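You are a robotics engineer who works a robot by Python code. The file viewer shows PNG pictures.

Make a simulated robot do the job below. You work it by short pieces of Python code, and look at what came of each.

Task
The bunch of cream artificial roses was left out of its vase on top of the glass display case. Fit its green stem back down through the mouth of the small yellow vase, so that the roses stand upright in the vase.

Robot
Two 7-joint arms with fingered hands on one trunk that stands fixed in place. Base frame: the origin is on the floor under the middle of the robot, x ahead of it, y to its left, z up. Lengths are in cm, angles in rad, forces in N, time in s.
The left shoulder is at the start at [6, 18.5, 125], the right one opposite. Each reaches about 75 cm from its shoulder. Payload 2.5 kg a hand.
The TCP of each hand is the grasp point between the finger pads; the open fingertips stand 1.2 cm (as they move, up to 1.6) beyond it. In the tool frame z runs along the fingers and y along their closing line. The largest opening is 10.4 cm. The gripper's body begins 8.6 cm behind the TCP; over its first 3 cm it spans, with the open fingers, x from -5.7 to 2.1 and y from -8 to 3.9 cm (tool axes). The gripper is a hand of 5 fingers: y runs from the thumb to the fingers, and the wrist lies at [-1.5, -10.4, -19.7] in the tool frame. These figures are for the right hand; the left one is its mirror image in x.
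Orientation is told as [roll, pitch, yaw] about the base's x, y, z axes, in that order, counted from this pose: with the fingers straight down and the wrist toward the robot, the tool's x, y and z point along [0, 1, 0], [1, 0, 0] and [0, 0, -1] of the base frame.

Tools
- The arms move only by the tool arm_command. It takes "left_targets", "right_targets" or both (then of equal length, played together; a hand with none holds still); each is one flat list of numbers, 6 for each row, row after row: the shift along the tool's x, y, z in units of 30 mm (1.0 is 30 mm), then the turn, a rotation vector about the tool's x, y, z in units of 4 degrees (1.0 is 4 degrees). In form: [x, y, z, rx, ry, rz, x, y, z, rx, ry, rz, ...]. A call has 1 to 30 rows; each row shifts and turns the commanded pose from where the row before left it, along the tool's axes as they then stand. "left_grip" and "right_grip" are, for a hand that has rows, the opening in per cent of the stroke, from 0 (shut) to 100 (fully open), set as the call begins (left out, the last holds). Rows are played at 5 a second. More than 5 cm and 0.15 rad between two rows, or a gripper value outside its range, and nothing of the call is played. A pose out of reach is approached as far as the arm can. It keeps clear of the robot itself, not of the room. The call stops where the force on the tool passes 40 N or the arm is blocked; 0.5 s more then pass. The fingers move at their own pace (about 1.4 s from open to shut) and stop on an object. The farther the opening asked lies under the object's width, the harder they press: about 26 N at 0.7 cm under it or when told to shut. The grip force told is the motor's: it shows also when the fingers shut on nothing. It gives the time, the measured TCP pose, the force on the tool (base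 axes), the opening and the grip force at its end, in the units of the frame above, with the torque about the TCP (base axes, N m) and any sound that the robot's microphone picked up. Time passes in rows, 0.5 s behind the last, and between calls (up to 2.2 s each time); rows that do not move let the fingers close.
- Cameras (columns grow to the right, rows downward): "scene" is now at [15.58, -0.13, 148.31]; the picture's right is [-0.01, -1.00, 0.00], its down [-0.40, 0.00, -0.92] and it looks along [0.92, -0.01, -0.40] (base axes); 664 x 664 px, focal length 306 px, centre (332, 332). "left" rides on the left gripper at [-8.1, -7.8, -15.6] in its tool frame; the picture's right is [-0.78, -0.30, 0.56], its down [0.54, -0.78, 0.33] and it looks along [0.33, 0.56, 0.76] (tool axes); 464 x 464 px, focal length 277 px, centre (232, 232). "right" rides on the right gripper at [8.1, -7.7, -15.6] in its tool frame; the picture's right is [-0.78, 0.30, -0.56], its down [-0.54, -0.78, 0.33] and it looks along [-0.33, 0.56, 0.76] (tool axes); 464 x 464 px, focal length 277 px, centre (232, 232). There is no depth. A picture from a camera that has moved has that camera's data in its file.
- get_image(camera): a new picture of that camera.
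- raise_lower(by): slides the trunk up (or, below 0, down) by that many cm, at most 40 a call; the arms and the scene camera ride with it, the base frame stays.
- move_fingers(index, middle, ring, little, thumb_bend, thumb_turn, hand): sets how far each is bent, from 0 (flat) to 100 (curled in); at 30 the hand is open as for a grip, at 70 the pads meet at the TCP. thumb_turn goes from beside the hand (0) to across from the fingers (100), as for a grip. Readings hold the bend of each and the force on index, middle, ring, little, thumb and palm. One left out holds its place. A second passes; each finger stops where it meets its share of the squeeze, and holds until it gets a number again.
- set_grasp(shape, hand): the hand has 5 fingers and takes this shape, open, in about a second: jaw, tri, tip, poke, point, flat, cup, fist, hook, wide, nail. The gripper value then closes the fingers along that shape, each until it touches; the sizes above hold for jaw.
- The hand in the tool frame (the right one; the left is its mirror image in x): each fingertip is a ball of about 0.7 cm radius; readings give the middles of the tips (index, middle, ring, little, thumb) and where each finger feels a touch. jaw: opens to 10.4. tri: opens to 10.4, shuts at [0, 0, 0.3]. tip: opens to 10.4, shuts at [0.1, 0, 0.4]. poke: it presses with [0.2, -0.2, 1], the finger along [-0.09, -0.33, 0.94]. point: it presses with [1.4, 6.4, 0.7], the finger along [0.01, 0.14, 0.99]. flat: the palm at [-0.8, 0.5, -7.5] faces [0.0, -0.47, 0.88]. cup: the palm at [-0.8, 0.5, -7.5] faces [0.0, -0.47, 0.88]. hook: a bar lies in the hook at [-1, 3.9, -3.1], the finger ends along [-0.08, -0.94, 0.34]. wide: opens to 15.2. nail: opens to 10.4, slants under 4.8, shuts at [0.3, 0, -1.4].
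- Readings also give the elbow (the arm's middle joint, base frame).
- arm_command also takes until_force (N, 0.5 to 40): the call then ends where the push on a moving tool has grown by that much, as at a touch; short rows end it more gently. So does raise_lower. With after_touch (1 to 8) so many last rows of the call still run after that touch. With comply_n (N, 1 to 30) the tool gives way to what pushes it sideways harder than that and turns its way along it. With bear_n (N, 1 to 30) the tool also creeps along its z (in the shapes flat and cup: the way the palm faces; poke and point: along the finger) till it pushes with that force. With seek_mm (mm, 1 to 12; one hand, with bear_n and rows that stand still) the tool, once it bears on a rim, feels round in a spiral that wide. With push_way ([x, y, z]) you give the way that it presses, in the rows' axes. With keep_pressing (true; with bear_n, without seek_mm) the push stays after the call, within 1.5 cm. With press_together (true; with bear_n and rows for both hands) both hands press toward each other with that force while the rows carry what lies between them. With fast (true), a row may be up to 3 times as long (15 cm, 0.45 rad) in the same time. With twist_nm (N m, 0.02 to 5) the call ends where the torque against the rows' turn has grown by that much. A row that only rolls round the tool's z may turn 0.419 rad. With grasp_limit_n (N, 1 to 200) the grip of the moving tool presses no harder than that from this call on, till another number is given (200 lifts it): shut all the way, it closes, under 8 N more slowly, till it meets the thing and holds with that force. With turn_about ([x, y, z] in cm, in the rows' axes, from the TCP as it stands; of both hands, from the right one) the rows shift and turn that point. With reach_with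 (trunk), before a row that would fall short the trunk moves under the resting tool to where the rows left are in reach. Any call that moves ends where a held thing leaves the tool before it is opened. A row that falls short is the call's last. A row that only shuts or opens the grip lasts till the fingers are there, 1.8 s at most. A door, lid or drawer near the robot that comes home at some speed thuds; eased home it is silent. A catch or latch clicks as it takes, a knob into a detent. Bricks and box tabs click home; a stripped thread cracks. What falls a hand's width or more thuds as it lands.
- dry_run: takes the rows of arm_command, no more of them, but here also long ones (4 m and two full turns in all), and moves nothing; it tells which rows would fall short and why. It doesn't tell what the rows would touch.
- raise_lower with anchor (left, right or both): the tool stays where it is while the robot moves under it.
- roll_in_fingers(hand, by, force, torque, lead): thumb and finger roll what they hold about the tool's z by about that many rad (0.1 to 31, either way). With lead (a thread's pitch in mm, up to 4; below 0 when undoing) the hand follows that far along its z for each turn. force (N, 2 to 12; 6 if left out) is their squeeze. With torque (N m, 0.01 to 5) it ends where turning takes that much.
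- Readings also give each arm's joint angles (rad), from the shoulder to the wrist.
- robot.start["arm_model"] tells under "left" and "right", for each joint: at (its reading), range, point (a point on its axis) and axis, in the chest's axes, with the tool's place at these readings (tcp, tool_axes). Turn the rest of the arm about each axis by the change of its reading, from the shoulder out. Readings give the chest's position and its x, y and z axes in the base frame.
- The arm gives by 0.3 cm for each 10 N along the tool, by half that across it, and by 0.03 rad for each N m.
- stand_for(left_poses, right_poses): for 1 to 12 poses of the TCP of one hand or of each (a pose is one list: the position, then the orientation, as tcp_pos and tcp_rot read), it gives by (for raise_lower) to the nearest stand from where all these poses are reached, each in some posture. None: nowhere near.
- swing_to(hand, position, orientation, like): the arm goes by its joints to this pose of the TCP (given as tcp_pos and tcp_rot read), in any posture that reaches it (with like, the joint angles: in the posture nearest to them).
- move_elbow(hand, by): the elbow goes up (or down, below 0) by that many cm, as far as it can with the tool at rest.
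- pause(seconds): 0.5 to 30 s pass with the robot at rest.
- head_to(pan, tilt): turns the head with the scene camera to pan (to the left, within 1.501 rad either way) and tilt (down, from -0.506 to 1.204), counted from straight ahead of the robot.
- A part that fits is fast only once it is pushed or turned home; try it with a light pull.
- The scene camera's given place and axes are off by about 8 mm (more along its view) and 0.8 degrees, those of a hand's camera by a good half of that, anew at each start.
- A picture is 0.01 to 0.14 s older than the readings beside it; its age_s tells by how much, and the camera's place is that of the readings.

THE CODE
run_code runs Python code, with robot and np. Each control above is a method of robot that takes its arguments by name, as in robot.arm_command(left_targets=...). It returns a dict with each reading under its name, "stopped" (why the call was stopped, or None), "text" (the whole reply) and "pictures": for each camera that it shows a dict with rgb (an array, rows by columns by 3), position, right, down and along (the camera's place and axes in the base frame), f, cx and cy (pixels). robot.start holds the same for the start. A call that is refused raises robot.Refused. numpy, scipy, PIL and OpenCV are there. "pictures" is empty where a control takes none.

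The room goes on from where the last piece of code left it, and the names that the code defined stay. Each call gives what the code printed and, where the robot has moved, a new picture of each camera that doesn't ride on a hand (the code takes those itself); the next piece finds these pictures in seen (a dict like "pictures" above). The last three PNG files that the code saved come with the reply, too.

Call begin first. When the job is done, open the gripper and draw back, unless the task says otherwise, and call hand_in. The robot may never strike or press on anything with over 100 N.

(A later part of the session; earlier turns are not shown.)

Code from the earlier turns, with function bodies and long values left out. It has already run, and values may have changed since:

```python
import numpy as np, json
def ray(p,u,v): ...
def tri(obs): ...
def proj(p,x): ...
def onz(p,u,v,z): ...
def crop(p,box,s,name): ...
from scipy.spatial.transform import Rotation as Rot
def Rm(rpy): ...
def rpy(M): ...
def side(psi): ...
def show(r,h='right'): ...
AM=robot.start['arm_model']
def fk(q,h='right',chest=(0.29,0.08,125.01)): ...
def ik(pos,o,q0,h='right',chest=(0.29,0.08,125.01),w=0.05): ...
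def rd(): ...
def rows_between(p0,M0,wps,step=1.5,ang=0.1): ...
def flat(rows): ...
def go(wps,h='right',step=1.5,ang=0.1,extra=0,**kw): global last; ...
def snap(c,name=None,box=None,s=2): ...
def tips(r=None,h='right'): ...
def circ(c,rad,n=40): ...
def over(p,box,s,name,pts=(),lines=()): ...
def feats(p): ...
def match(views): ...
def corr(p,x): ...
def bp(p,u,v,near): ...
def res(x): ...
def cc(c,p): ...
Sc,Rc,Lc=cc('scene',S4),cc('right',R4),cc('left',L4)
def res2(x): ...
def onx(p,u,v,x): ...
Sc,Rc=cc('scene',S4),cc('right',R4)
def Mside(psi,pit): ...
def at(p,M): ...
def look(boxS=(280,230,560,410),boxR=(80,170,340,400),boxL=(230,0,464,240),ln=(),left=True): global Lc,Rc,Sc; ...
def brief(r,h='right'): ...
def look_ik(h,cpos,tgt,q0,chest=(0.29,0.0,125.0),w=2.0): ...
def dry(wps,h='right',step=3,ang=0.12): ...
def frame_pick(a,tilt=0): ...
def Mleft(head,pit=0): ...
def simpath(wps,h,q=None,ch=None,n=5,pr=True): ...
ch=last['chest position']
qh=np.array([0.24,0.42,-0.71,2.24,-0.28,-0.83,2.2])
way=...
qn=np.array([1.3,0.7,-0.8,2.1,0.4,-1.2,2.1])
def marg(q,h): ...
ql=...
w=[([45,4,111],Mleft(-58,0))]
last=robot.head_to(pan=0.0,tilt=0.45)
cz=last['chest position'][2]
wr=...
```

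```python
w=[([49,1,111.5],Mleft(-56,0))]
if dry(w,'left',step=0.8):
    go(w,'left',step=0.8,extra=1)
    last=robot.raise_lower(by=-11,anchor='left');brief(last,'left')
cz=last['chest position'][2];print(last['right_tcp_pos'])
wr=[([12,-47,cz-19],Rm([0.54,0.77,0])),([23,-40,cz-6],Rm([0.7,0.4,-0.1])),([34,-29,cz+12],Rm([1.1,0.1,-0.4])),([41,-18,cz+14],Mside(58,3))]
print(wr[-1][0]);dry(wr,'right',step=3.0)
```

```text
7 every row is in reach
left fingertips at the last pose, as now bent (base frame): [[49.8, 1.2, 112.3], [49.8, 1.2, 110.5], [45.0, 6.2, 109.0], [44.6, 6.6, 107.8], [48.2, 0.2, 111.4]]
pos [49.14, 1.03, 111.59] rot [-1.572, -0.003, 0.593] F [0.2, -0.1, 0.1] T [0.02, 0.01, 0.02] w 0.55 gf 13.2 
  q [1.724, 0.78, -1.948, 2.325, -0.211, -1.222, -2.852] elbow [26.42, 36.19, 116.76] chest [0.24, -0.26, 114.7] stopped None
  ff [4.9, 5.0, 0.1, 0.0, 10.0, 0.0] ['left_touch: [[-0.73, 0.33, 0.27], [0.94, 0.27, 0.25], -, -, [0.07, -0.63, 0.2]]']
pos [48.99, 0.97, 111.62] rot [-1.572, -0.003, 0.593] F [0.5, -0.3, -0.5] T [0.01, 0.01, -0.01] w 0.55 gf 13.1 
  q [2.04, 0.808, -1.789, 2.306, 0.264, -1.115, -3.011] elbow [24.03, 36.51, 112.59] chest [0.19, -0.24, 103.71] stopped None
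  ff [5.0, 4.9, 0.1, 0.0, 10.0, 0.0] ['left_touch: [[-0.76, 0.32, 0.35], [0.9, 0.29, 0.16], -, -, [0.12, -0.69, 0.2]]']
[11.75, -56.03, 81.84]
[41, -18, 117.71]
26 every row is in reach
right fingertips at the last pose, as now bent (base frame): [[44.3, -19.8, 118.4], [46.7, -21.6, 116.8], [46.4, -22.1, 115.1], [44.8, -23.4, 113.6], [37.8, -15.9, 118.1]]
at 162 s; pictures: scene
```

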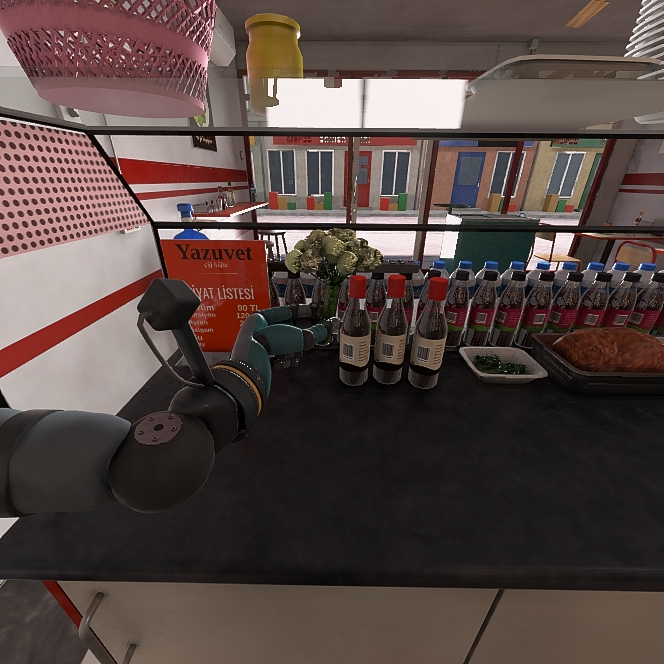

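```python
go(wr,'right',step=3.0,ang=0.1,extra=1);print(last['left_finger forces'],last['left_tcp_pos'])
def three():
    global Sc,Rc,Lc
    Sc,Rc,Lc=[cc(c,robot.get_image(camera=c)['pictures'][c]) for c in('scene','right','left')]
three()
TT=list(tips(last,'left'))+list(tips(last,'right'))
over(Sc,(240,210,420,370),6,'scene',TT);over(Rc,(60,190,290,420),5,'right',TT);over(Lc,(160,130,400,370),5,'left',TT)
```

```text
pos [40.83, -17.94, 117.81] rot [1.522, -0.011, -0.564] F [-0.2, 0.1, -0.7] T [0.03, 0.01, 0.02] w 6.04 gf 0.1 
  q [1.457, 1.63, -0.749, 2.395, 1.229, -0.714, 2.321] elbow [5.98, -45.25, 105.1] chest [0.3, -0.14, 103.63] stopped None
  ff [0.0, 0.1, 0.1, 0.0, 0.0, 0.1] ['left_touch: [[-0.95, 0.34, 0.26], [0.77, 0.32, 0.17], -, -, [0.0, -0.55, 0.19]]']
[5.4, 5.5, 0.1, 0.0, 11.1, 0.1] [49.03, 0.89, 111.57]
at 168 s; pictures: scene, scene.png, right.png, left.png
```

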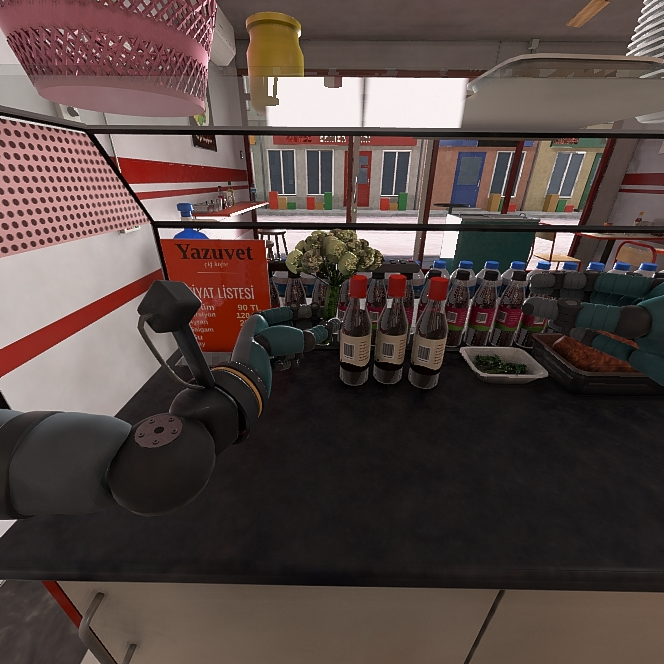

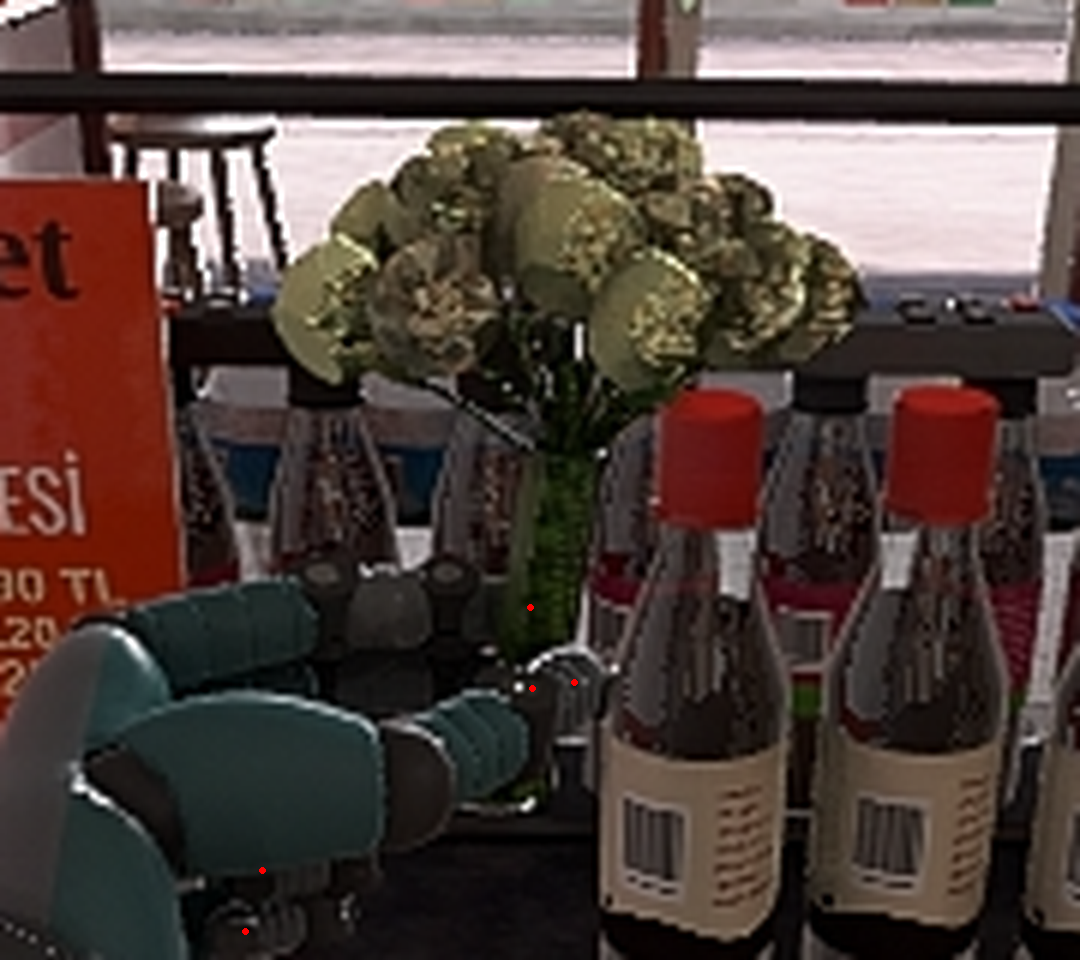

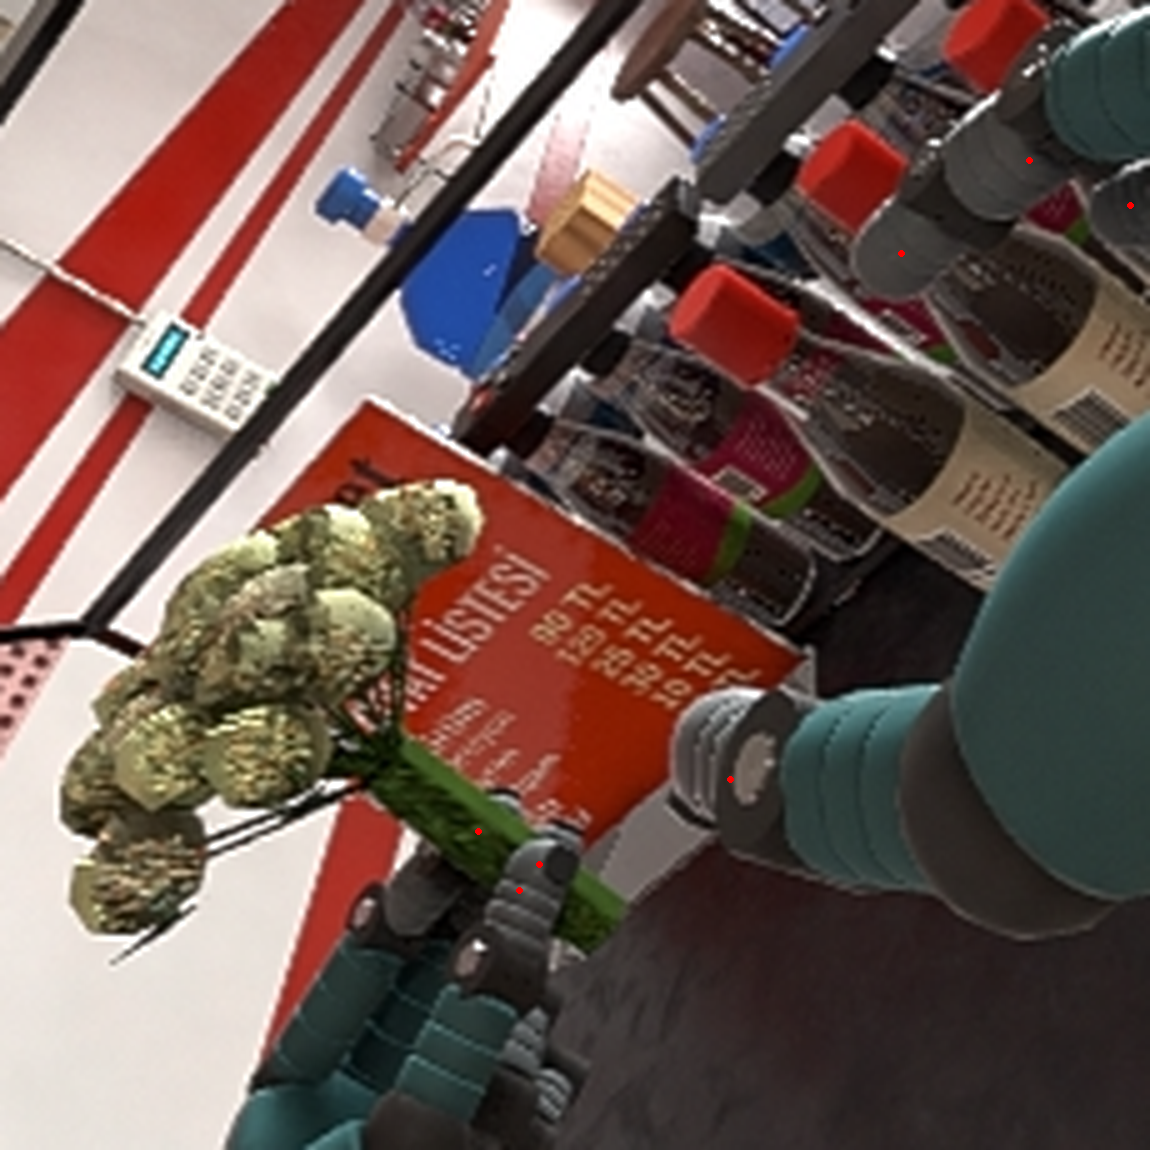

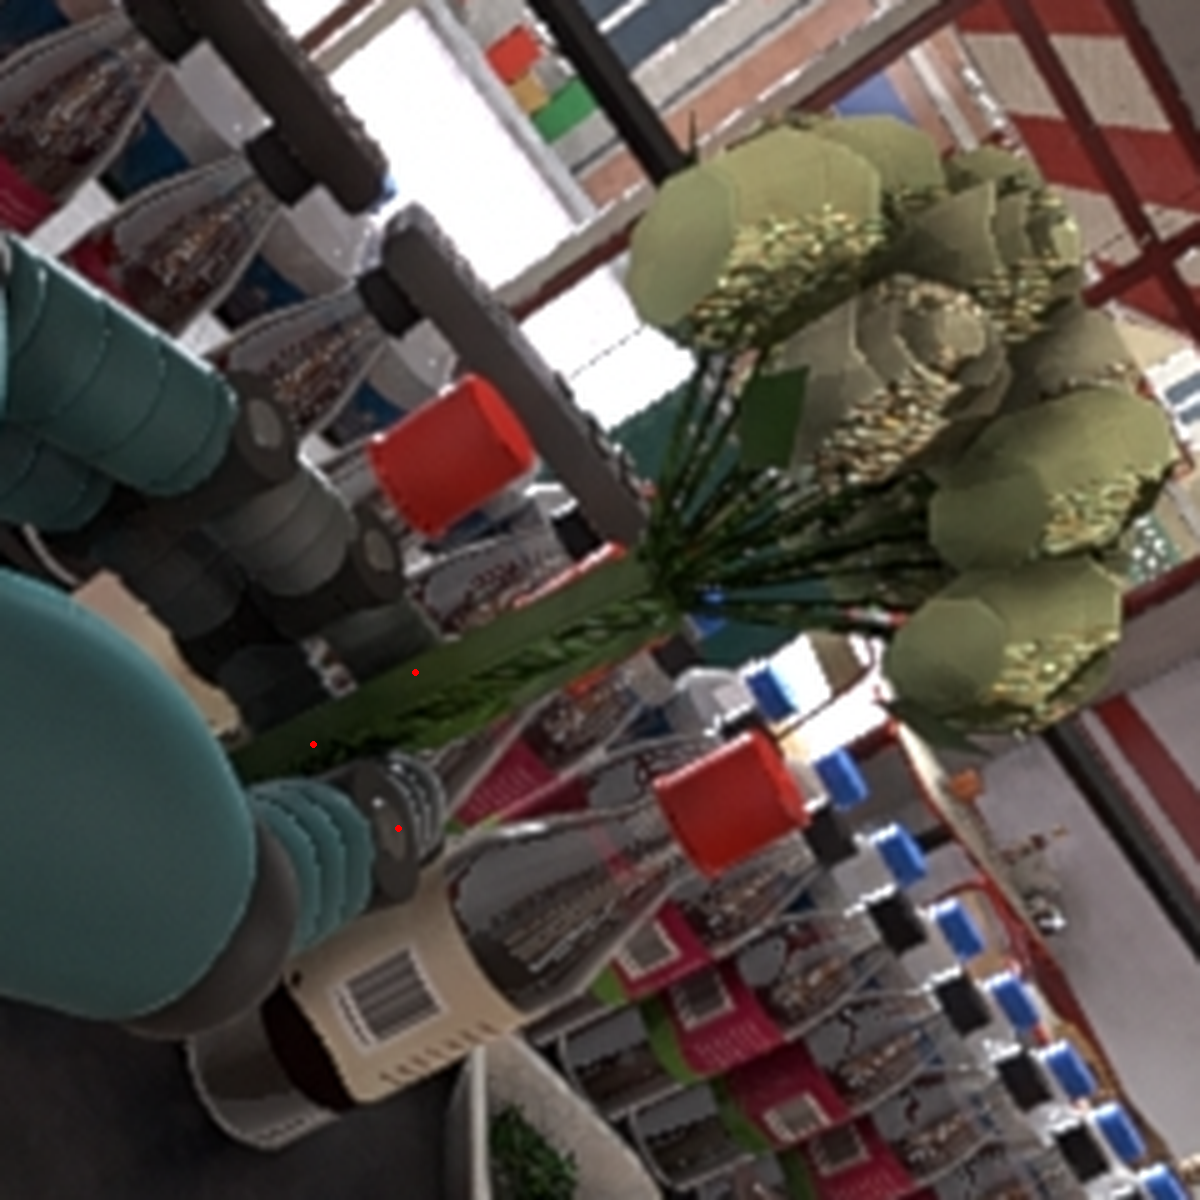

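```python
tp=tri([(Sc,334.2,285.3),(Rc,137.6,341.4),(Lc,292.4,247.4)]);print('top',tp)
bt=tri([(Sc,326.0,341.5),(Rc,180.5,376)]);print('bot',bt)
Ml=Rm(last['left_tcp_rot']);gp=np.array(last['left_tcp_pos'])+Ml@[0,-0.15,0.22];print('grip',gp)
for p in (gp,bt[0]):
    d=tp[0]-p;print(np.linalg.norm(d),d/np.linalg.norm(d),Ml.T@d/np.linalg.norm(d))
print(tri([(Rc,137.6,341.4),(Lc,292.4,247.4)]),tri([(Sc,334.2,285.3),(Lc,292.4,247.4)]))
```

```text
top (array([ 49.95,   0.3 , 115.69]), [0.12, 0.16, 0.11])
bot (array([ 49.14,   1.32, 108.48]), [0.09, 0.09])
grip [ 49.03   0.62 111.57]
4.2343578844945045 [ 0.22 -0.08  0.97] [-0.97  0.14  0.19]
7.326704579823041 [ 0.11 -0.14  0.98] [-0.98  0.02  0.18]
(array([ 49.93,   0.22, 115.67]), [0.12, 0.12]) (array([ 49.63,   0.42, 115.84]), [0.0, 0.0])
at 168 s; pictures: none, as the robot has not moved
```

```python
pl=np.array(last['left_tcp_pos']);top_l=Ml.T@(np.array([49.92,0.28,115.7])-pl);ax_l=Ml.T@np.array([0.12,-0.135,0.983]);ax_l/=np.linalg.norm(ax_l);print(top_l,ax_l)
def upright(M,ax):
    a=M@ax;v=np.cross(a,[0,0,1]);return Rot.from_rotvec(v/np.linalg.norm(v)*np.arccos(a[2])).as_matrix()@M
w=[(pl+[0.5,0,0],upright(Ml,ax_l))]
if dry(w,'left',ang=0.025):
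    go(w,'left',ang=0.025,extra=1)
Ml=Rm(last['left_tcp_rot']);TOP=np.array(last['left_tcp_pos'])+Ml@top_l;AX=Ml@ax_l;print(TOP,AX)
psi=55;hz=np.array([np.cos(np.radians(psi)),np.sin(np.radians(psi)),0]);Mg=Mside(psi,4);G=TOP-0.7*AX
w=[at(G-12*hz,Mg),at(G-7*hz,Mg)]
dry(w+[at(G,Mg)],'right',step=1.2)
```

```text
[-4.13  0.41  1.01] [-0.98  0.03  0.18]
8 every row is in reach
left fingertips at the last pose, as now bent (base frame): [[50.2, 1.4, 112.5], [50.3, 1.1, 110.7], [45.8, 5.8, 107.8], [45.5, 6.0, 106.6], [48.7, 0.2, 111.5]]
pos [49.59, 0.93, 111.47] rot [-1.748, -0.027, 0.595] F [1.1, 0.5, -0.8] T [0.0, 0.0, 0.04] w 0.65 gf 12.4 
  q [2.059, 0.747, -1.972, 2.299, -0.061, -1.192, -2.691] elbow [25.13, 35.48, 113.0] chest [0.36, -0.09, 103.5] stopped None
  ff [5.6, 4.9, 0.1, 0.0, 10.3, 0.0] ['left_touch: [[-0.8, 0.47, 0.32], [0.86, 0.31, 0.17], -, -, [0.01, -0.57, 0.23]]']
[ 49.98   0.88 115.72] [ 0. -0.  1.]
19 every row is in reach
right fingertips at the last pose, as now bent (base frame): [[53.1, -1.4, 115.0], [55.4, -3.3, 113.4], [55.0, -3.8, 111.6], [53.3, -5.1, 110.3], [46.8, 2.8, 114.8]]
at 170 s; pictures: scene
```

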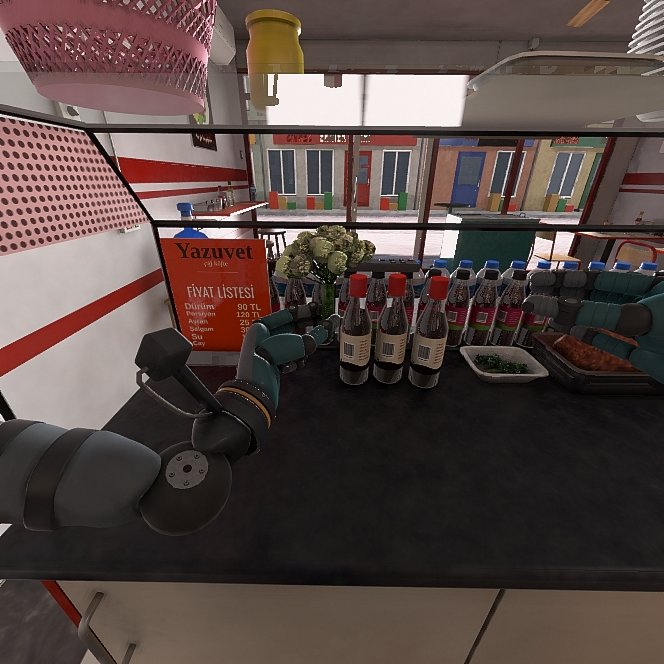

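```python
go(w,'right',step=1.0,until_force=4,extra=1);print(last['left_finger forces'],last['left_tcp_pos'])
def views3(bs=(270,210,470,370),br=(90,190,320,400),bl=(160,130,420,390),ln=()):
    three();TT=list(tips(last,'left'))+list(tips(last,'right'))
    over(Sc,bs,5,'scene',TT,ln);over(Rc,br,5,'right',TT,ln);over(Lc,bl,4,'left',TT,ln)
Ml=Rm(last['left_tcp_rot']);TOP=np.array(last['left_tcp_pos'])+Ml@top_l;AX=Ml@ax_l
views3(ln=[[TOP,TOP-7.35*AX],circ(TOP,0.8)])
```

```text
pos [45.72, -5.45, 114.49] rot [1.501, 0.002, -0.606] F [0.5, 0.4, 0.4] T [-0.01, 0.03, -0.02] w 6.04 gf 0.1 
  q [1.487, 0.895, -0.909, 2.41, 0.609, -1.326, 2.642] elbow [24.22, -38.73, 103.33] chest [0.45, -0.06, 103.55] stopped None
  ff [0.0, 0.1, 0.1, 0.0, 0.0, 0.0] ['left_touch: [[-0.87, 0.43, 0.33], [0.97, 0.27, 0.21], -, -, [-0.1, -0.66, 0.26]]']
[5.5, 5.2, 0.0, 0.0, 10.7, 0.0] [49.48, 1.06, 111.58]
at 177 s; pictures: scene, scene.png, right.png, left.png
```

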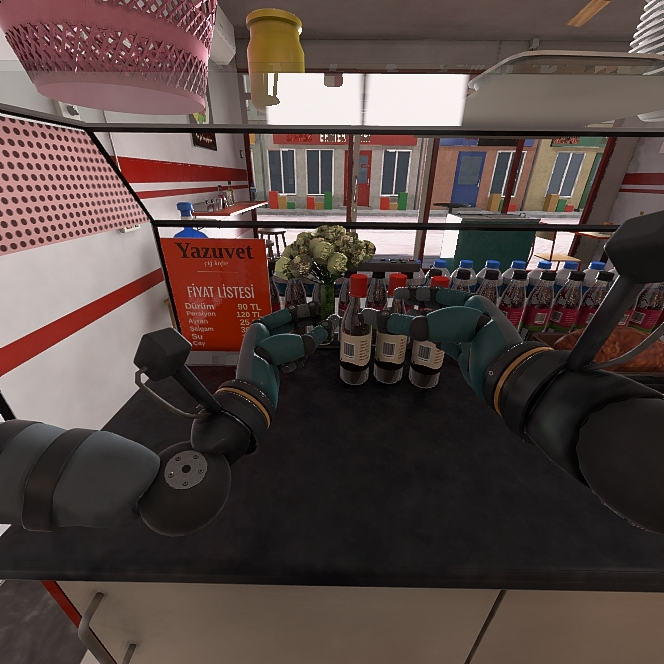

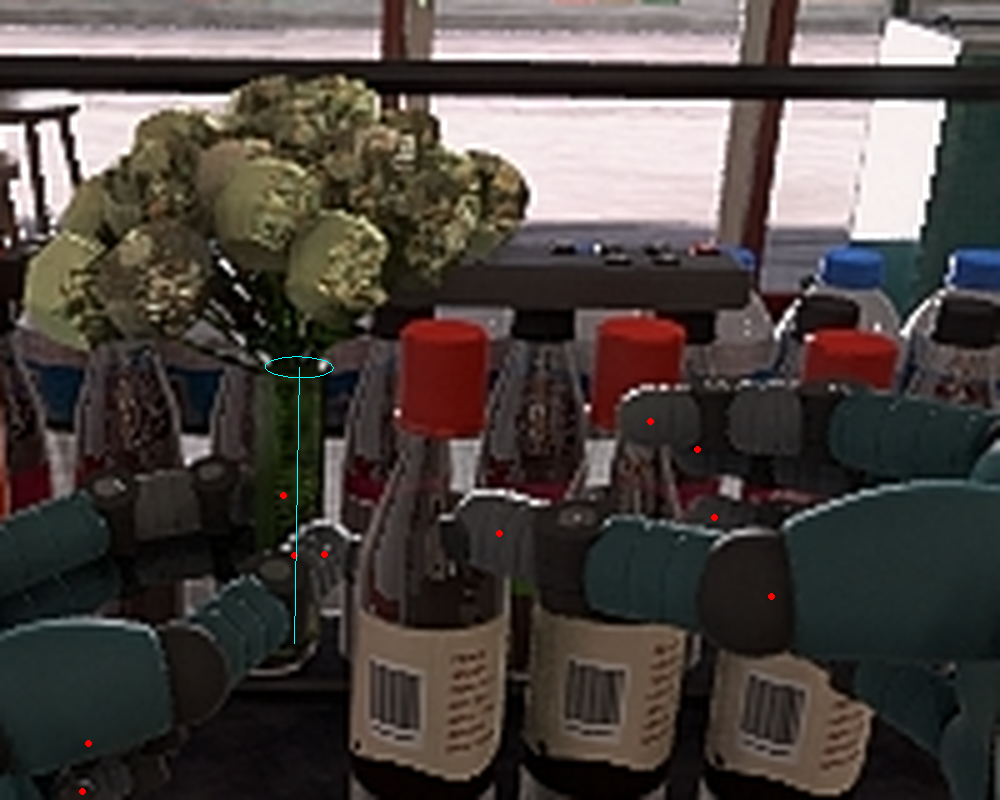

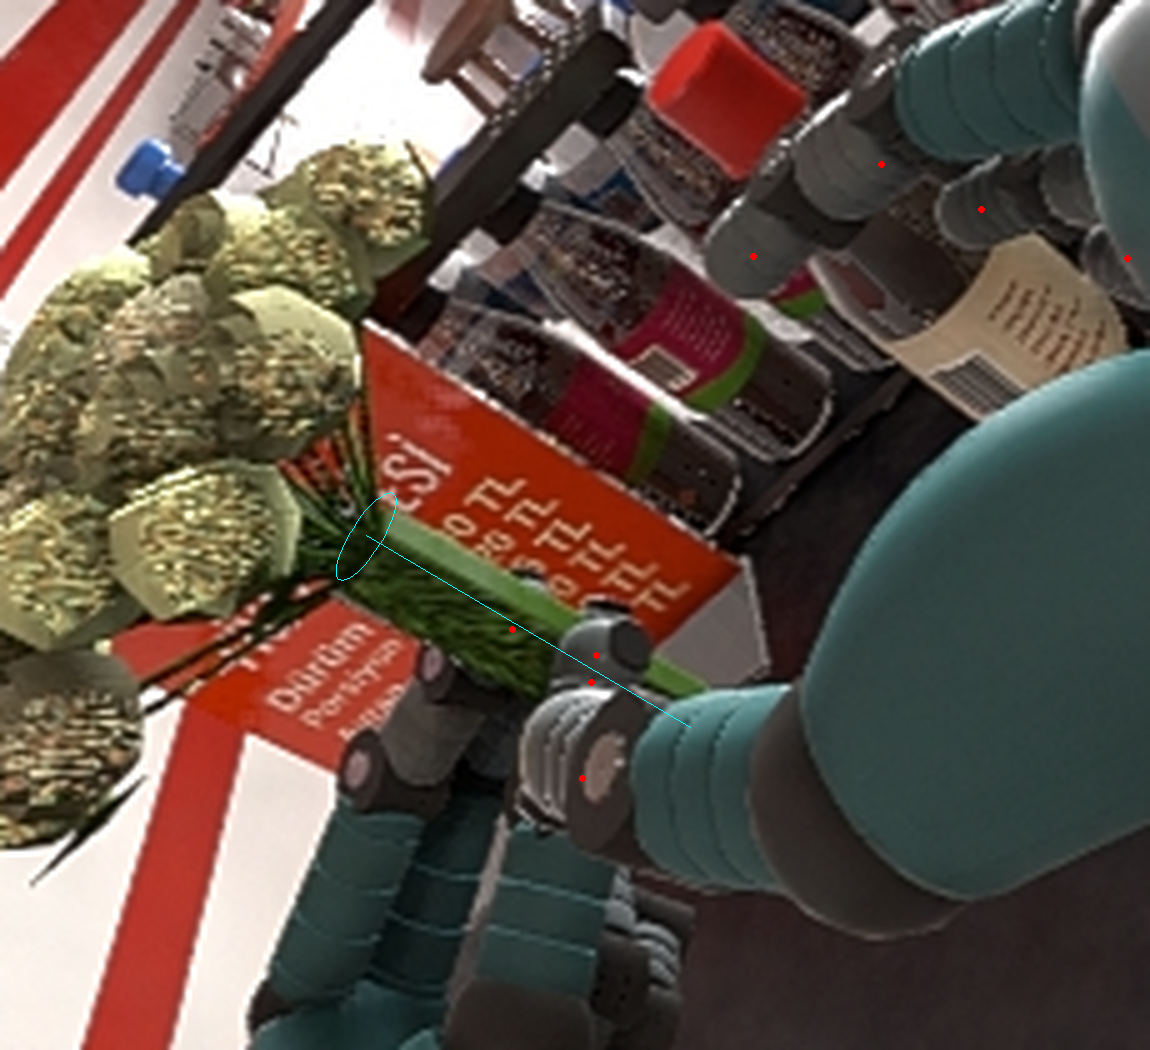

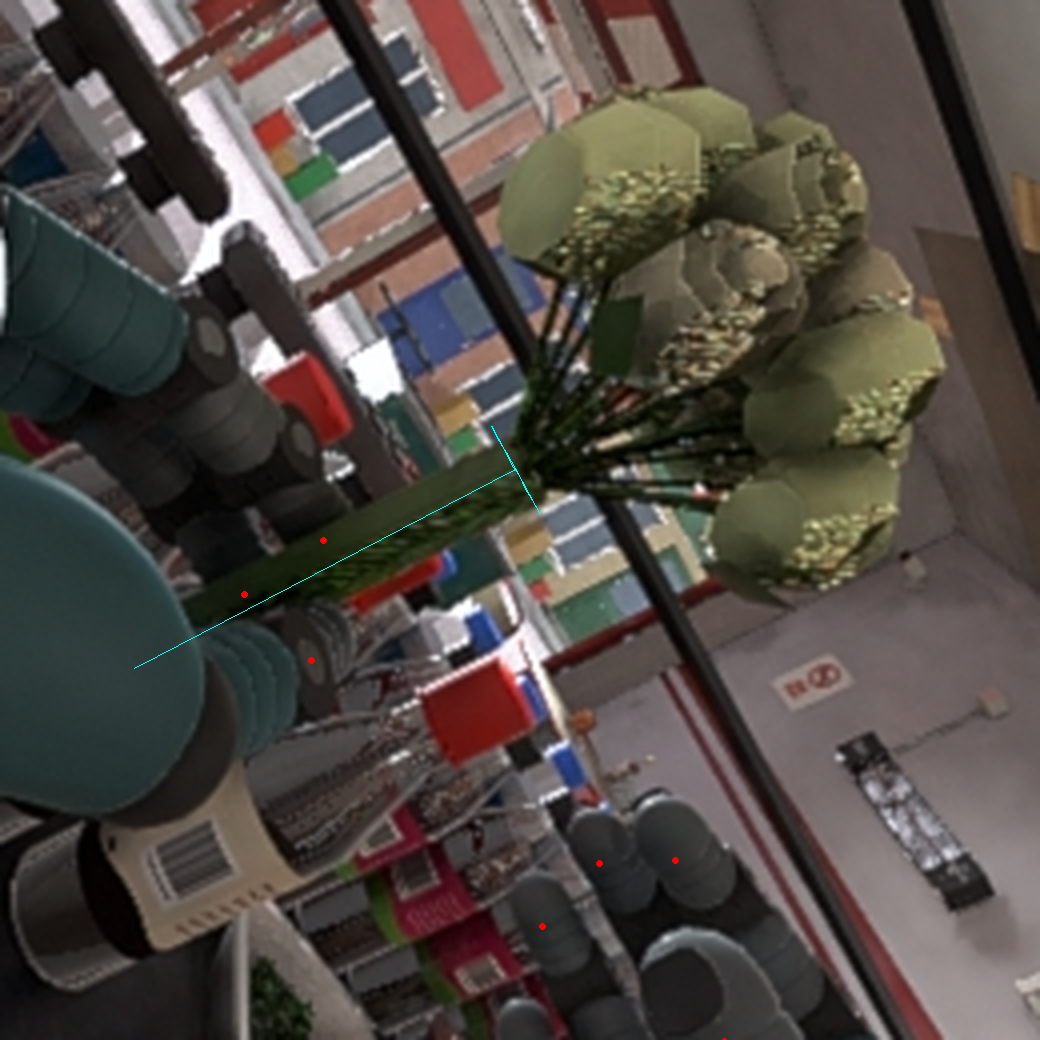

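```python
G=TOP-0.7*AX+[-0.05,0.08,0]
go([at(G,Mg)],'right',step=0.6,until_force=3,extra=1);print(last['left_finger forces'],last['left_tcp_pos'],last['left_contact_force'])
Ml=Rm(last['left_tcp_rot']);TOP=np.array(last['left_tcp_pos'])+Ml@top_l;AX=Ml@ax_l
print('stem top in right tool',Rm(last['right_tcp_rot']).T@(TOP-last['right_tcp_pos']))
views3(bs=(250,210,450,370),br=(90,170,320,380),ln=[[TOP,TOP-7.35*AX],circ(TOP,0.8)])
```

```text
pos [49.67, 0.96, 114.47] rot [1.498, 0.002, -0.617] F [0.3, -0.4, 0.0] T [0.02, -0.01, -0.02] w 6.04 gf 0.1 
  q [1.536, 0.602, -1.056, 2.199, 0.429, -1.384, 2.665] elbow [29.23, -32.24, 104.0] chest [0.35, 0.08, 103.63] stopped None
  ff [0.0, 0.0, 0.1, 0.0, 0.0, 0.1] ['left_touch: [[-0.98, 0.44, 0.25], [0.88, 0.26, 0.15], -, -, [-0.03, -0.64, 0.2]]']
[5.5, 4.5, 0.0, 0.0, 10.0, 0.1] [49.46, 1.1, 111.6] [0.1, -0.7, -0.4]
stem top in right tool [1.39 0.1  0.07]
at 181 s; pictures: scene, scene.png, right.png, left.png
```

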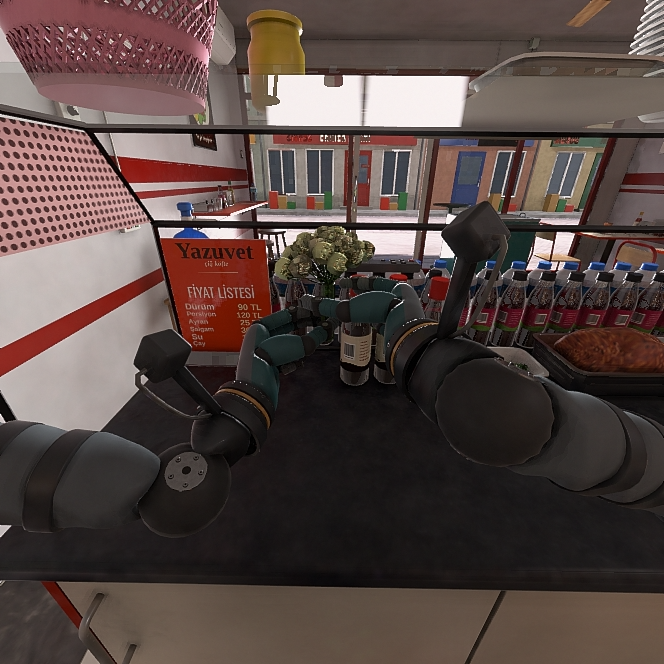

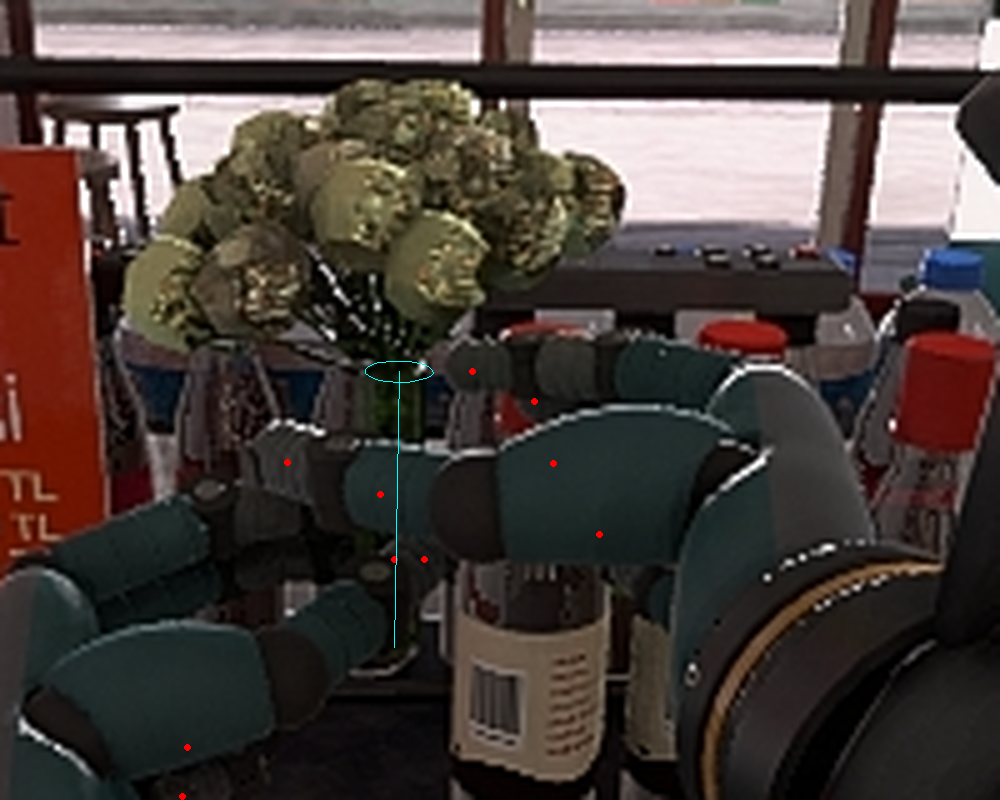

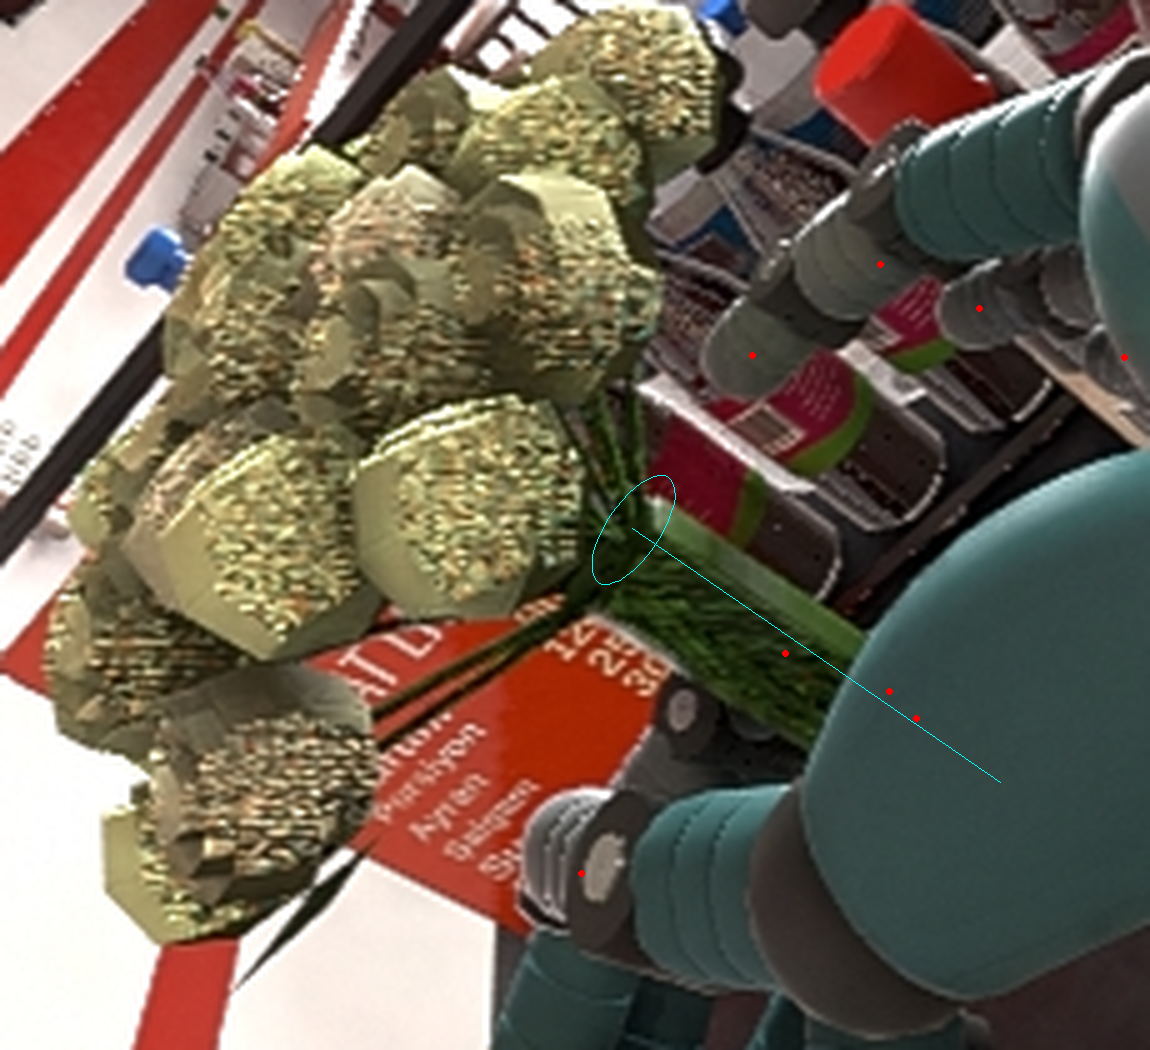

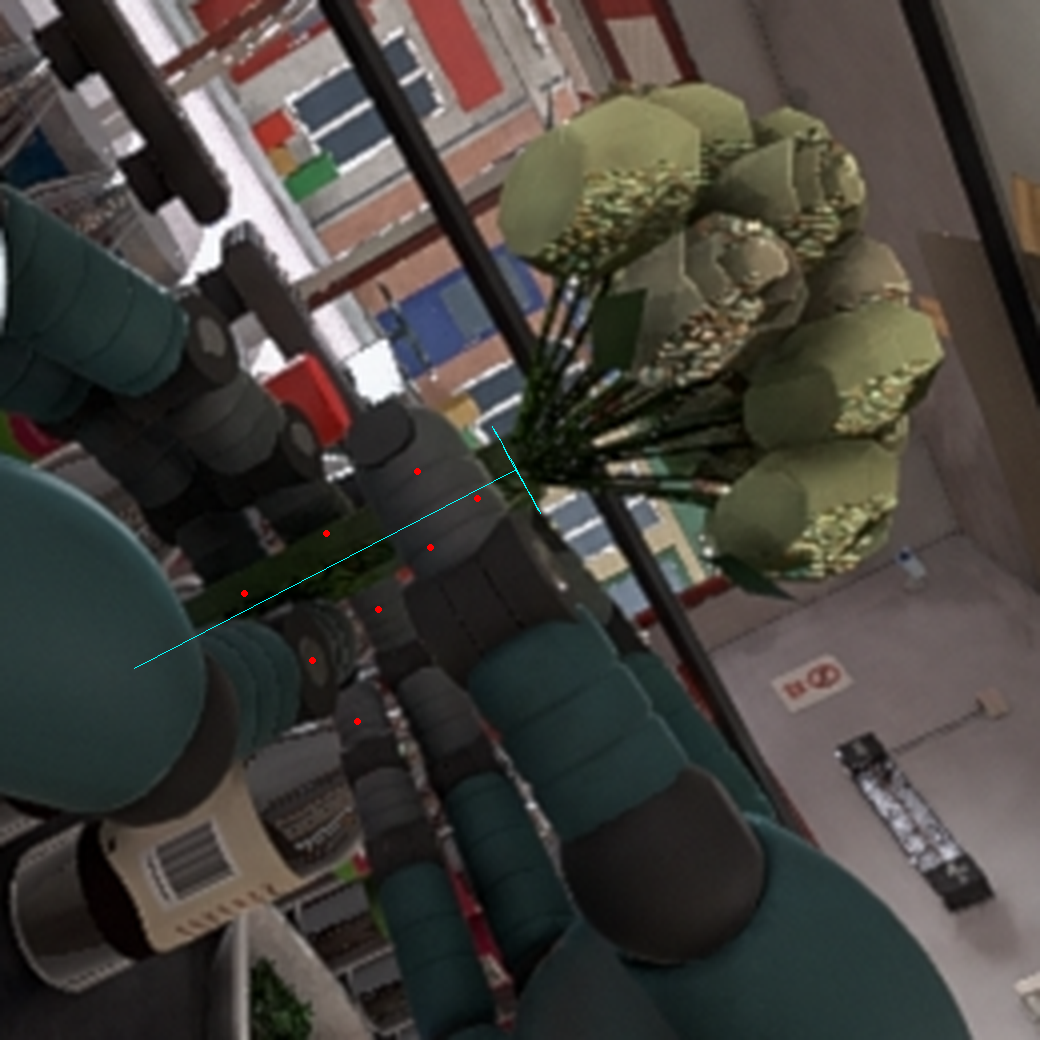

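```python
last=robot.arm_command(right_targets=[0]*6,grasp_limit_n=10);print(last['right_shape'],last['right_bend'],last['left_gripper_force'])
last=robot.move_fingers(hand='right',index=60,thumb_bend=60);brief(last);print(last['right_fingertips'],last['right_bend'])
views3(bs=(250,210,450,370),br=(140,220,300,380),bl=(220,190,360,330),ln=[[TOP,TOP-7.35*AX],circ(TOP,0.8)])
TT=list(tips(last,'left'))+list(tips(last,'right'));over(Lc,(220,190,360,330),7,'left',TT);over(Rc,(140,220,300,380),6,'right',TT)
```

```text
fingers [47.0, 25.0, 25.0, 26.0, 52.0, 97.0] 12.8
pos [49.68, 0.94, 114.46] rot [1.498, 0.002, -0.617] F [-0.3, -0.4, -0.2] T [-0.03, 0.01, 0.02] w 2.73 gf 0.1 
  q [1.536, 0.604, -1.056, 2.199, 0.429, -1.384, 2.665] elbow [29.23, -32.24, 104.0] chest [0.36, 0.09, 103.63] stopped None
  ff [0.0, 0.0, 0.0, 0.0, 0.1, 0.0] ['left_touch: [[-0.97, 0.35, 0.27], [0.95, 0.26, 0.2], -, -, [-0.02, -0.63, 0.22]]']
[[0.63, 2.04, 0.47], [-1.12, 6.68, 0.32], [-2.86, 6.74, -0.23], [-4.37, 6.0, -2.09], [0.49, -2.26, 0.45]] [59.0, 25.0, 25.0, 26.0, 47.0, 97.0]
at 182 s; pictures: scene, scene.png, left.png, right.png
```

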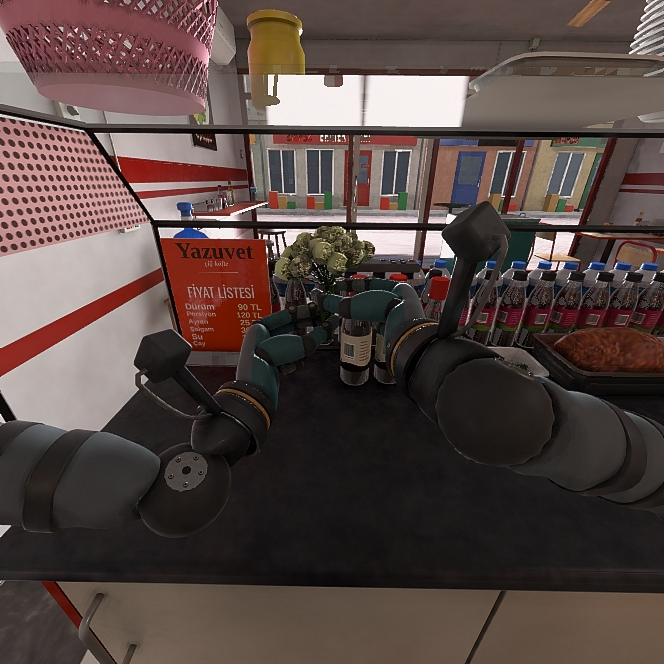

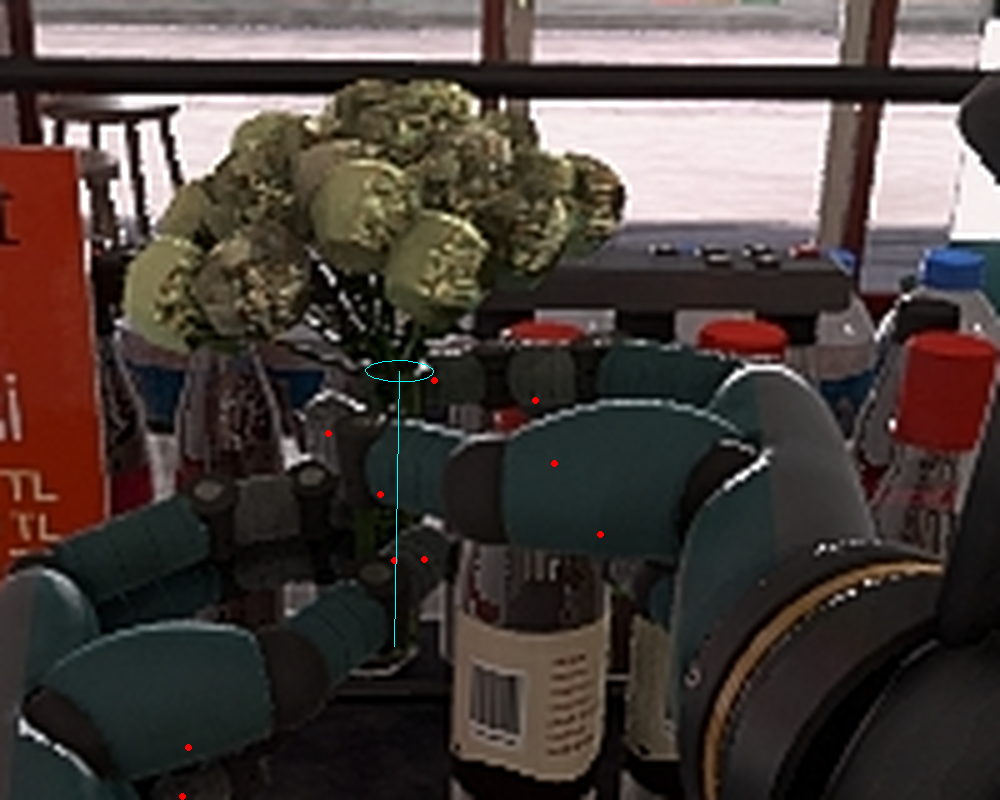

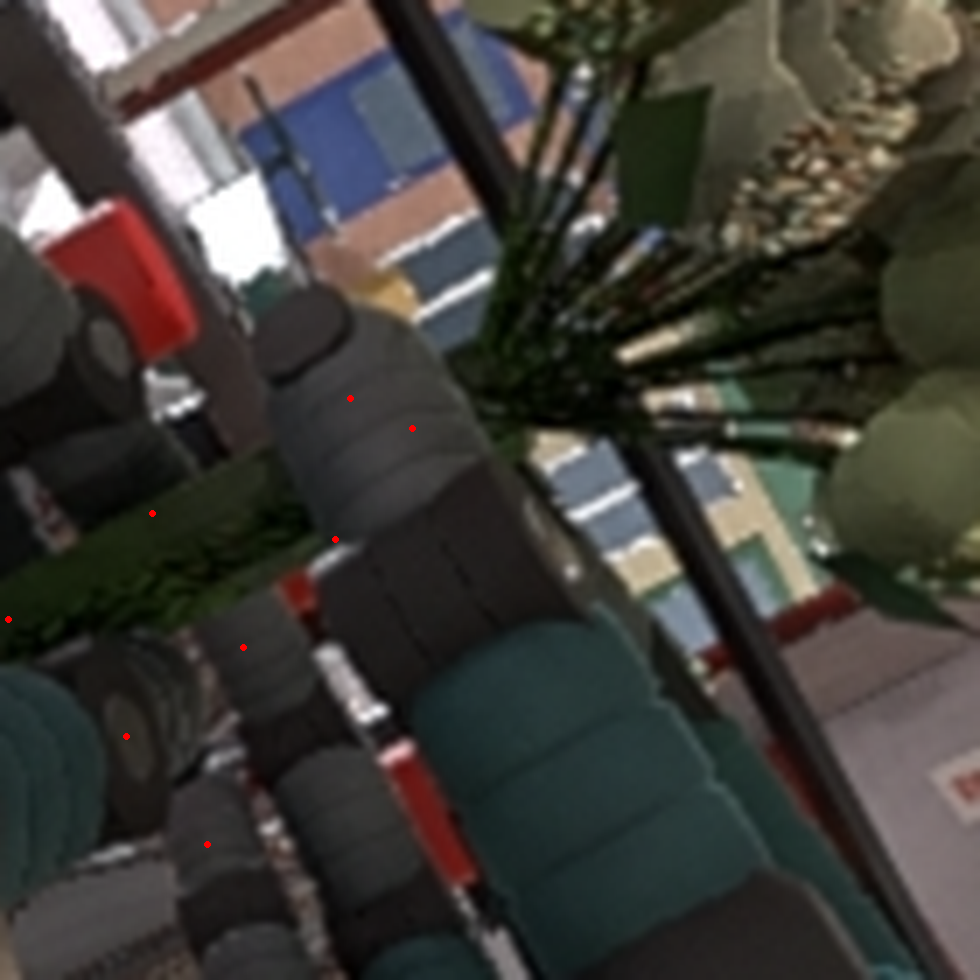

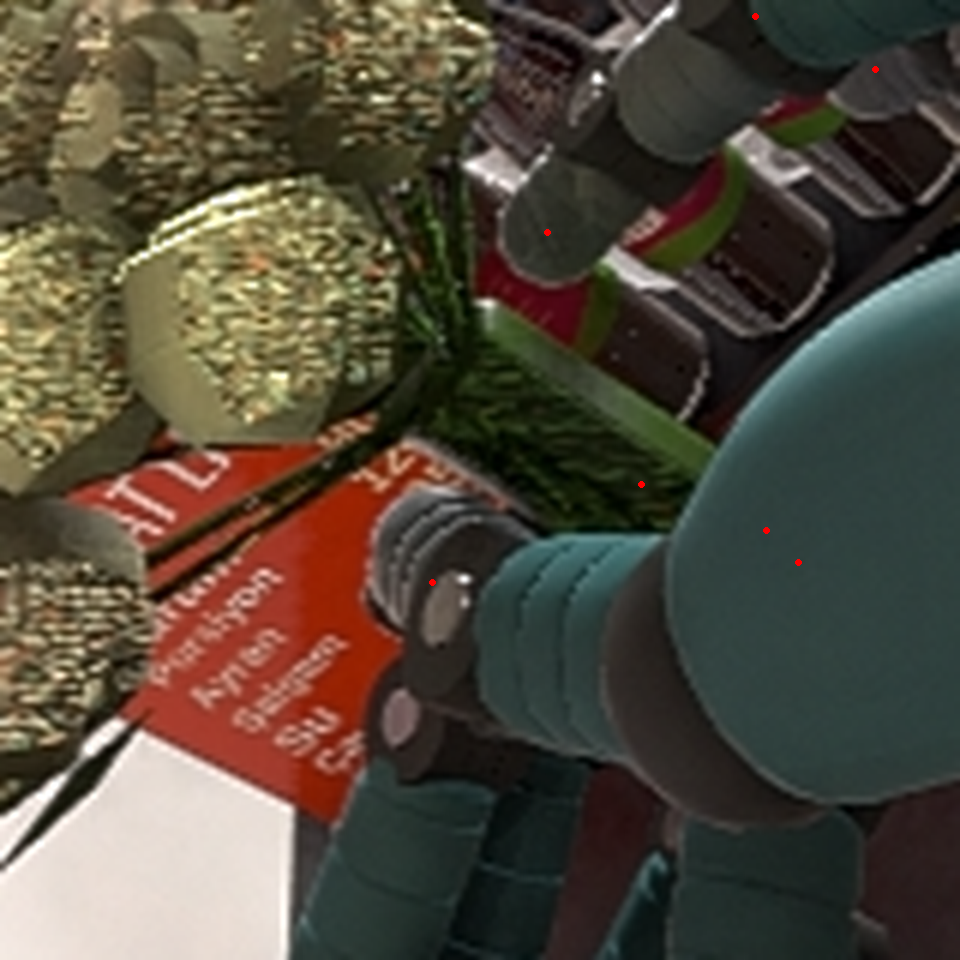

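```python
last=robot.move_fingers(hand='right',index=74,thumb_bend=74);brief(last);print(last['right_fingertips'],last['right_bend'])
last=robot.pause(seconds=1.0);brief(last);print(last['right_fingertips'],last['right_bend'],last['right_mean force'],last['left_mean force'],last['left_finger forces'])
three();TT=list(tips(last,'left'))+list(tips(last,'right'));over(Lc,(180,130,420,370),4,'left',TT);over(Rc,(100,180,320,400),5,'right',TT)
```

```text
pos [49.57, 1.2, 114.58] rot [1.498, 0.002, -0.612] F [-1.3, 1.6, 0.8] T [0.02, 0.04, -0.02] w 0.9 gf 4.2 
  q [1.538, 0.6, -1.056, 2.201, 0.429, -1.384, 2.665] elbow [29.67, -32.5, 103.7] chest [0.36, 0.09, 103.63] stopped None
  ff [2.6, 0.0, 0.1, 0.0, 6.3, 0.0] ['left_touch: [[-0.88, 0.55, 0.31], [0.81, 0.35, 0.17], -, -, [-0.06, -0.62, 0.25]]', 'right_touch: [[0.72, 0.88, -0.23], -, -, -, [0.39, -0.57, 0.09]]']
[[0.67, 1.29, 0.34], [-1.12, 6.68, 0.32], [-2.86, 6.74, -0.23], [-4.37, 6.0, -2.09], [0.49, -1.09, 0.23]] [67.0, 25.0, 25.0, 26.0, 48.0, 99.0]
pos [49.56, 1.2, 114.59] rot [1.498, 0.002, -0.612] F [-2.5, 1.4, 0.8] T [0.01, 0.03, -0.01] w 0.82 gf 4.1 
  q [1.538, 0.6, -1.054, 2.201, 0.431, -1.384, 2.665] elbow [29.67, -32.5, 103.7] chest [0.36, 0.09, 103.63] stopped None
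  ff [2.6, 0.1, 0.0, 0.1, 5.8, 0.0] ['left_touch: [[-0.93, 0.51, 0.29], [0.8, 0.35, 0.11], -, -, [0.04, -0.57, 0.29]]', 'right_touch: [[0.77, 0.85, -0.16], -, -, -, [0.36, -0.42, 0.17]]']
[[0.73, 1.17, 0.32], [-1.12, 6.68, 0.32], [-2.86, 6.74, -0.23], [-4.37, 6.0, -2.09], [0.49, -1.09, 0.23]] [68.0, 25.0, 25.0, 26.0, 48.0, 99.0] [-1.66, 1.87, 0.68] [1.41, -2.06, -0.73] [5.9, 4.1, 0.0, 0.1, 9.9, 0.0]
at 184 s; pictures: scene, left.png, right.png
```

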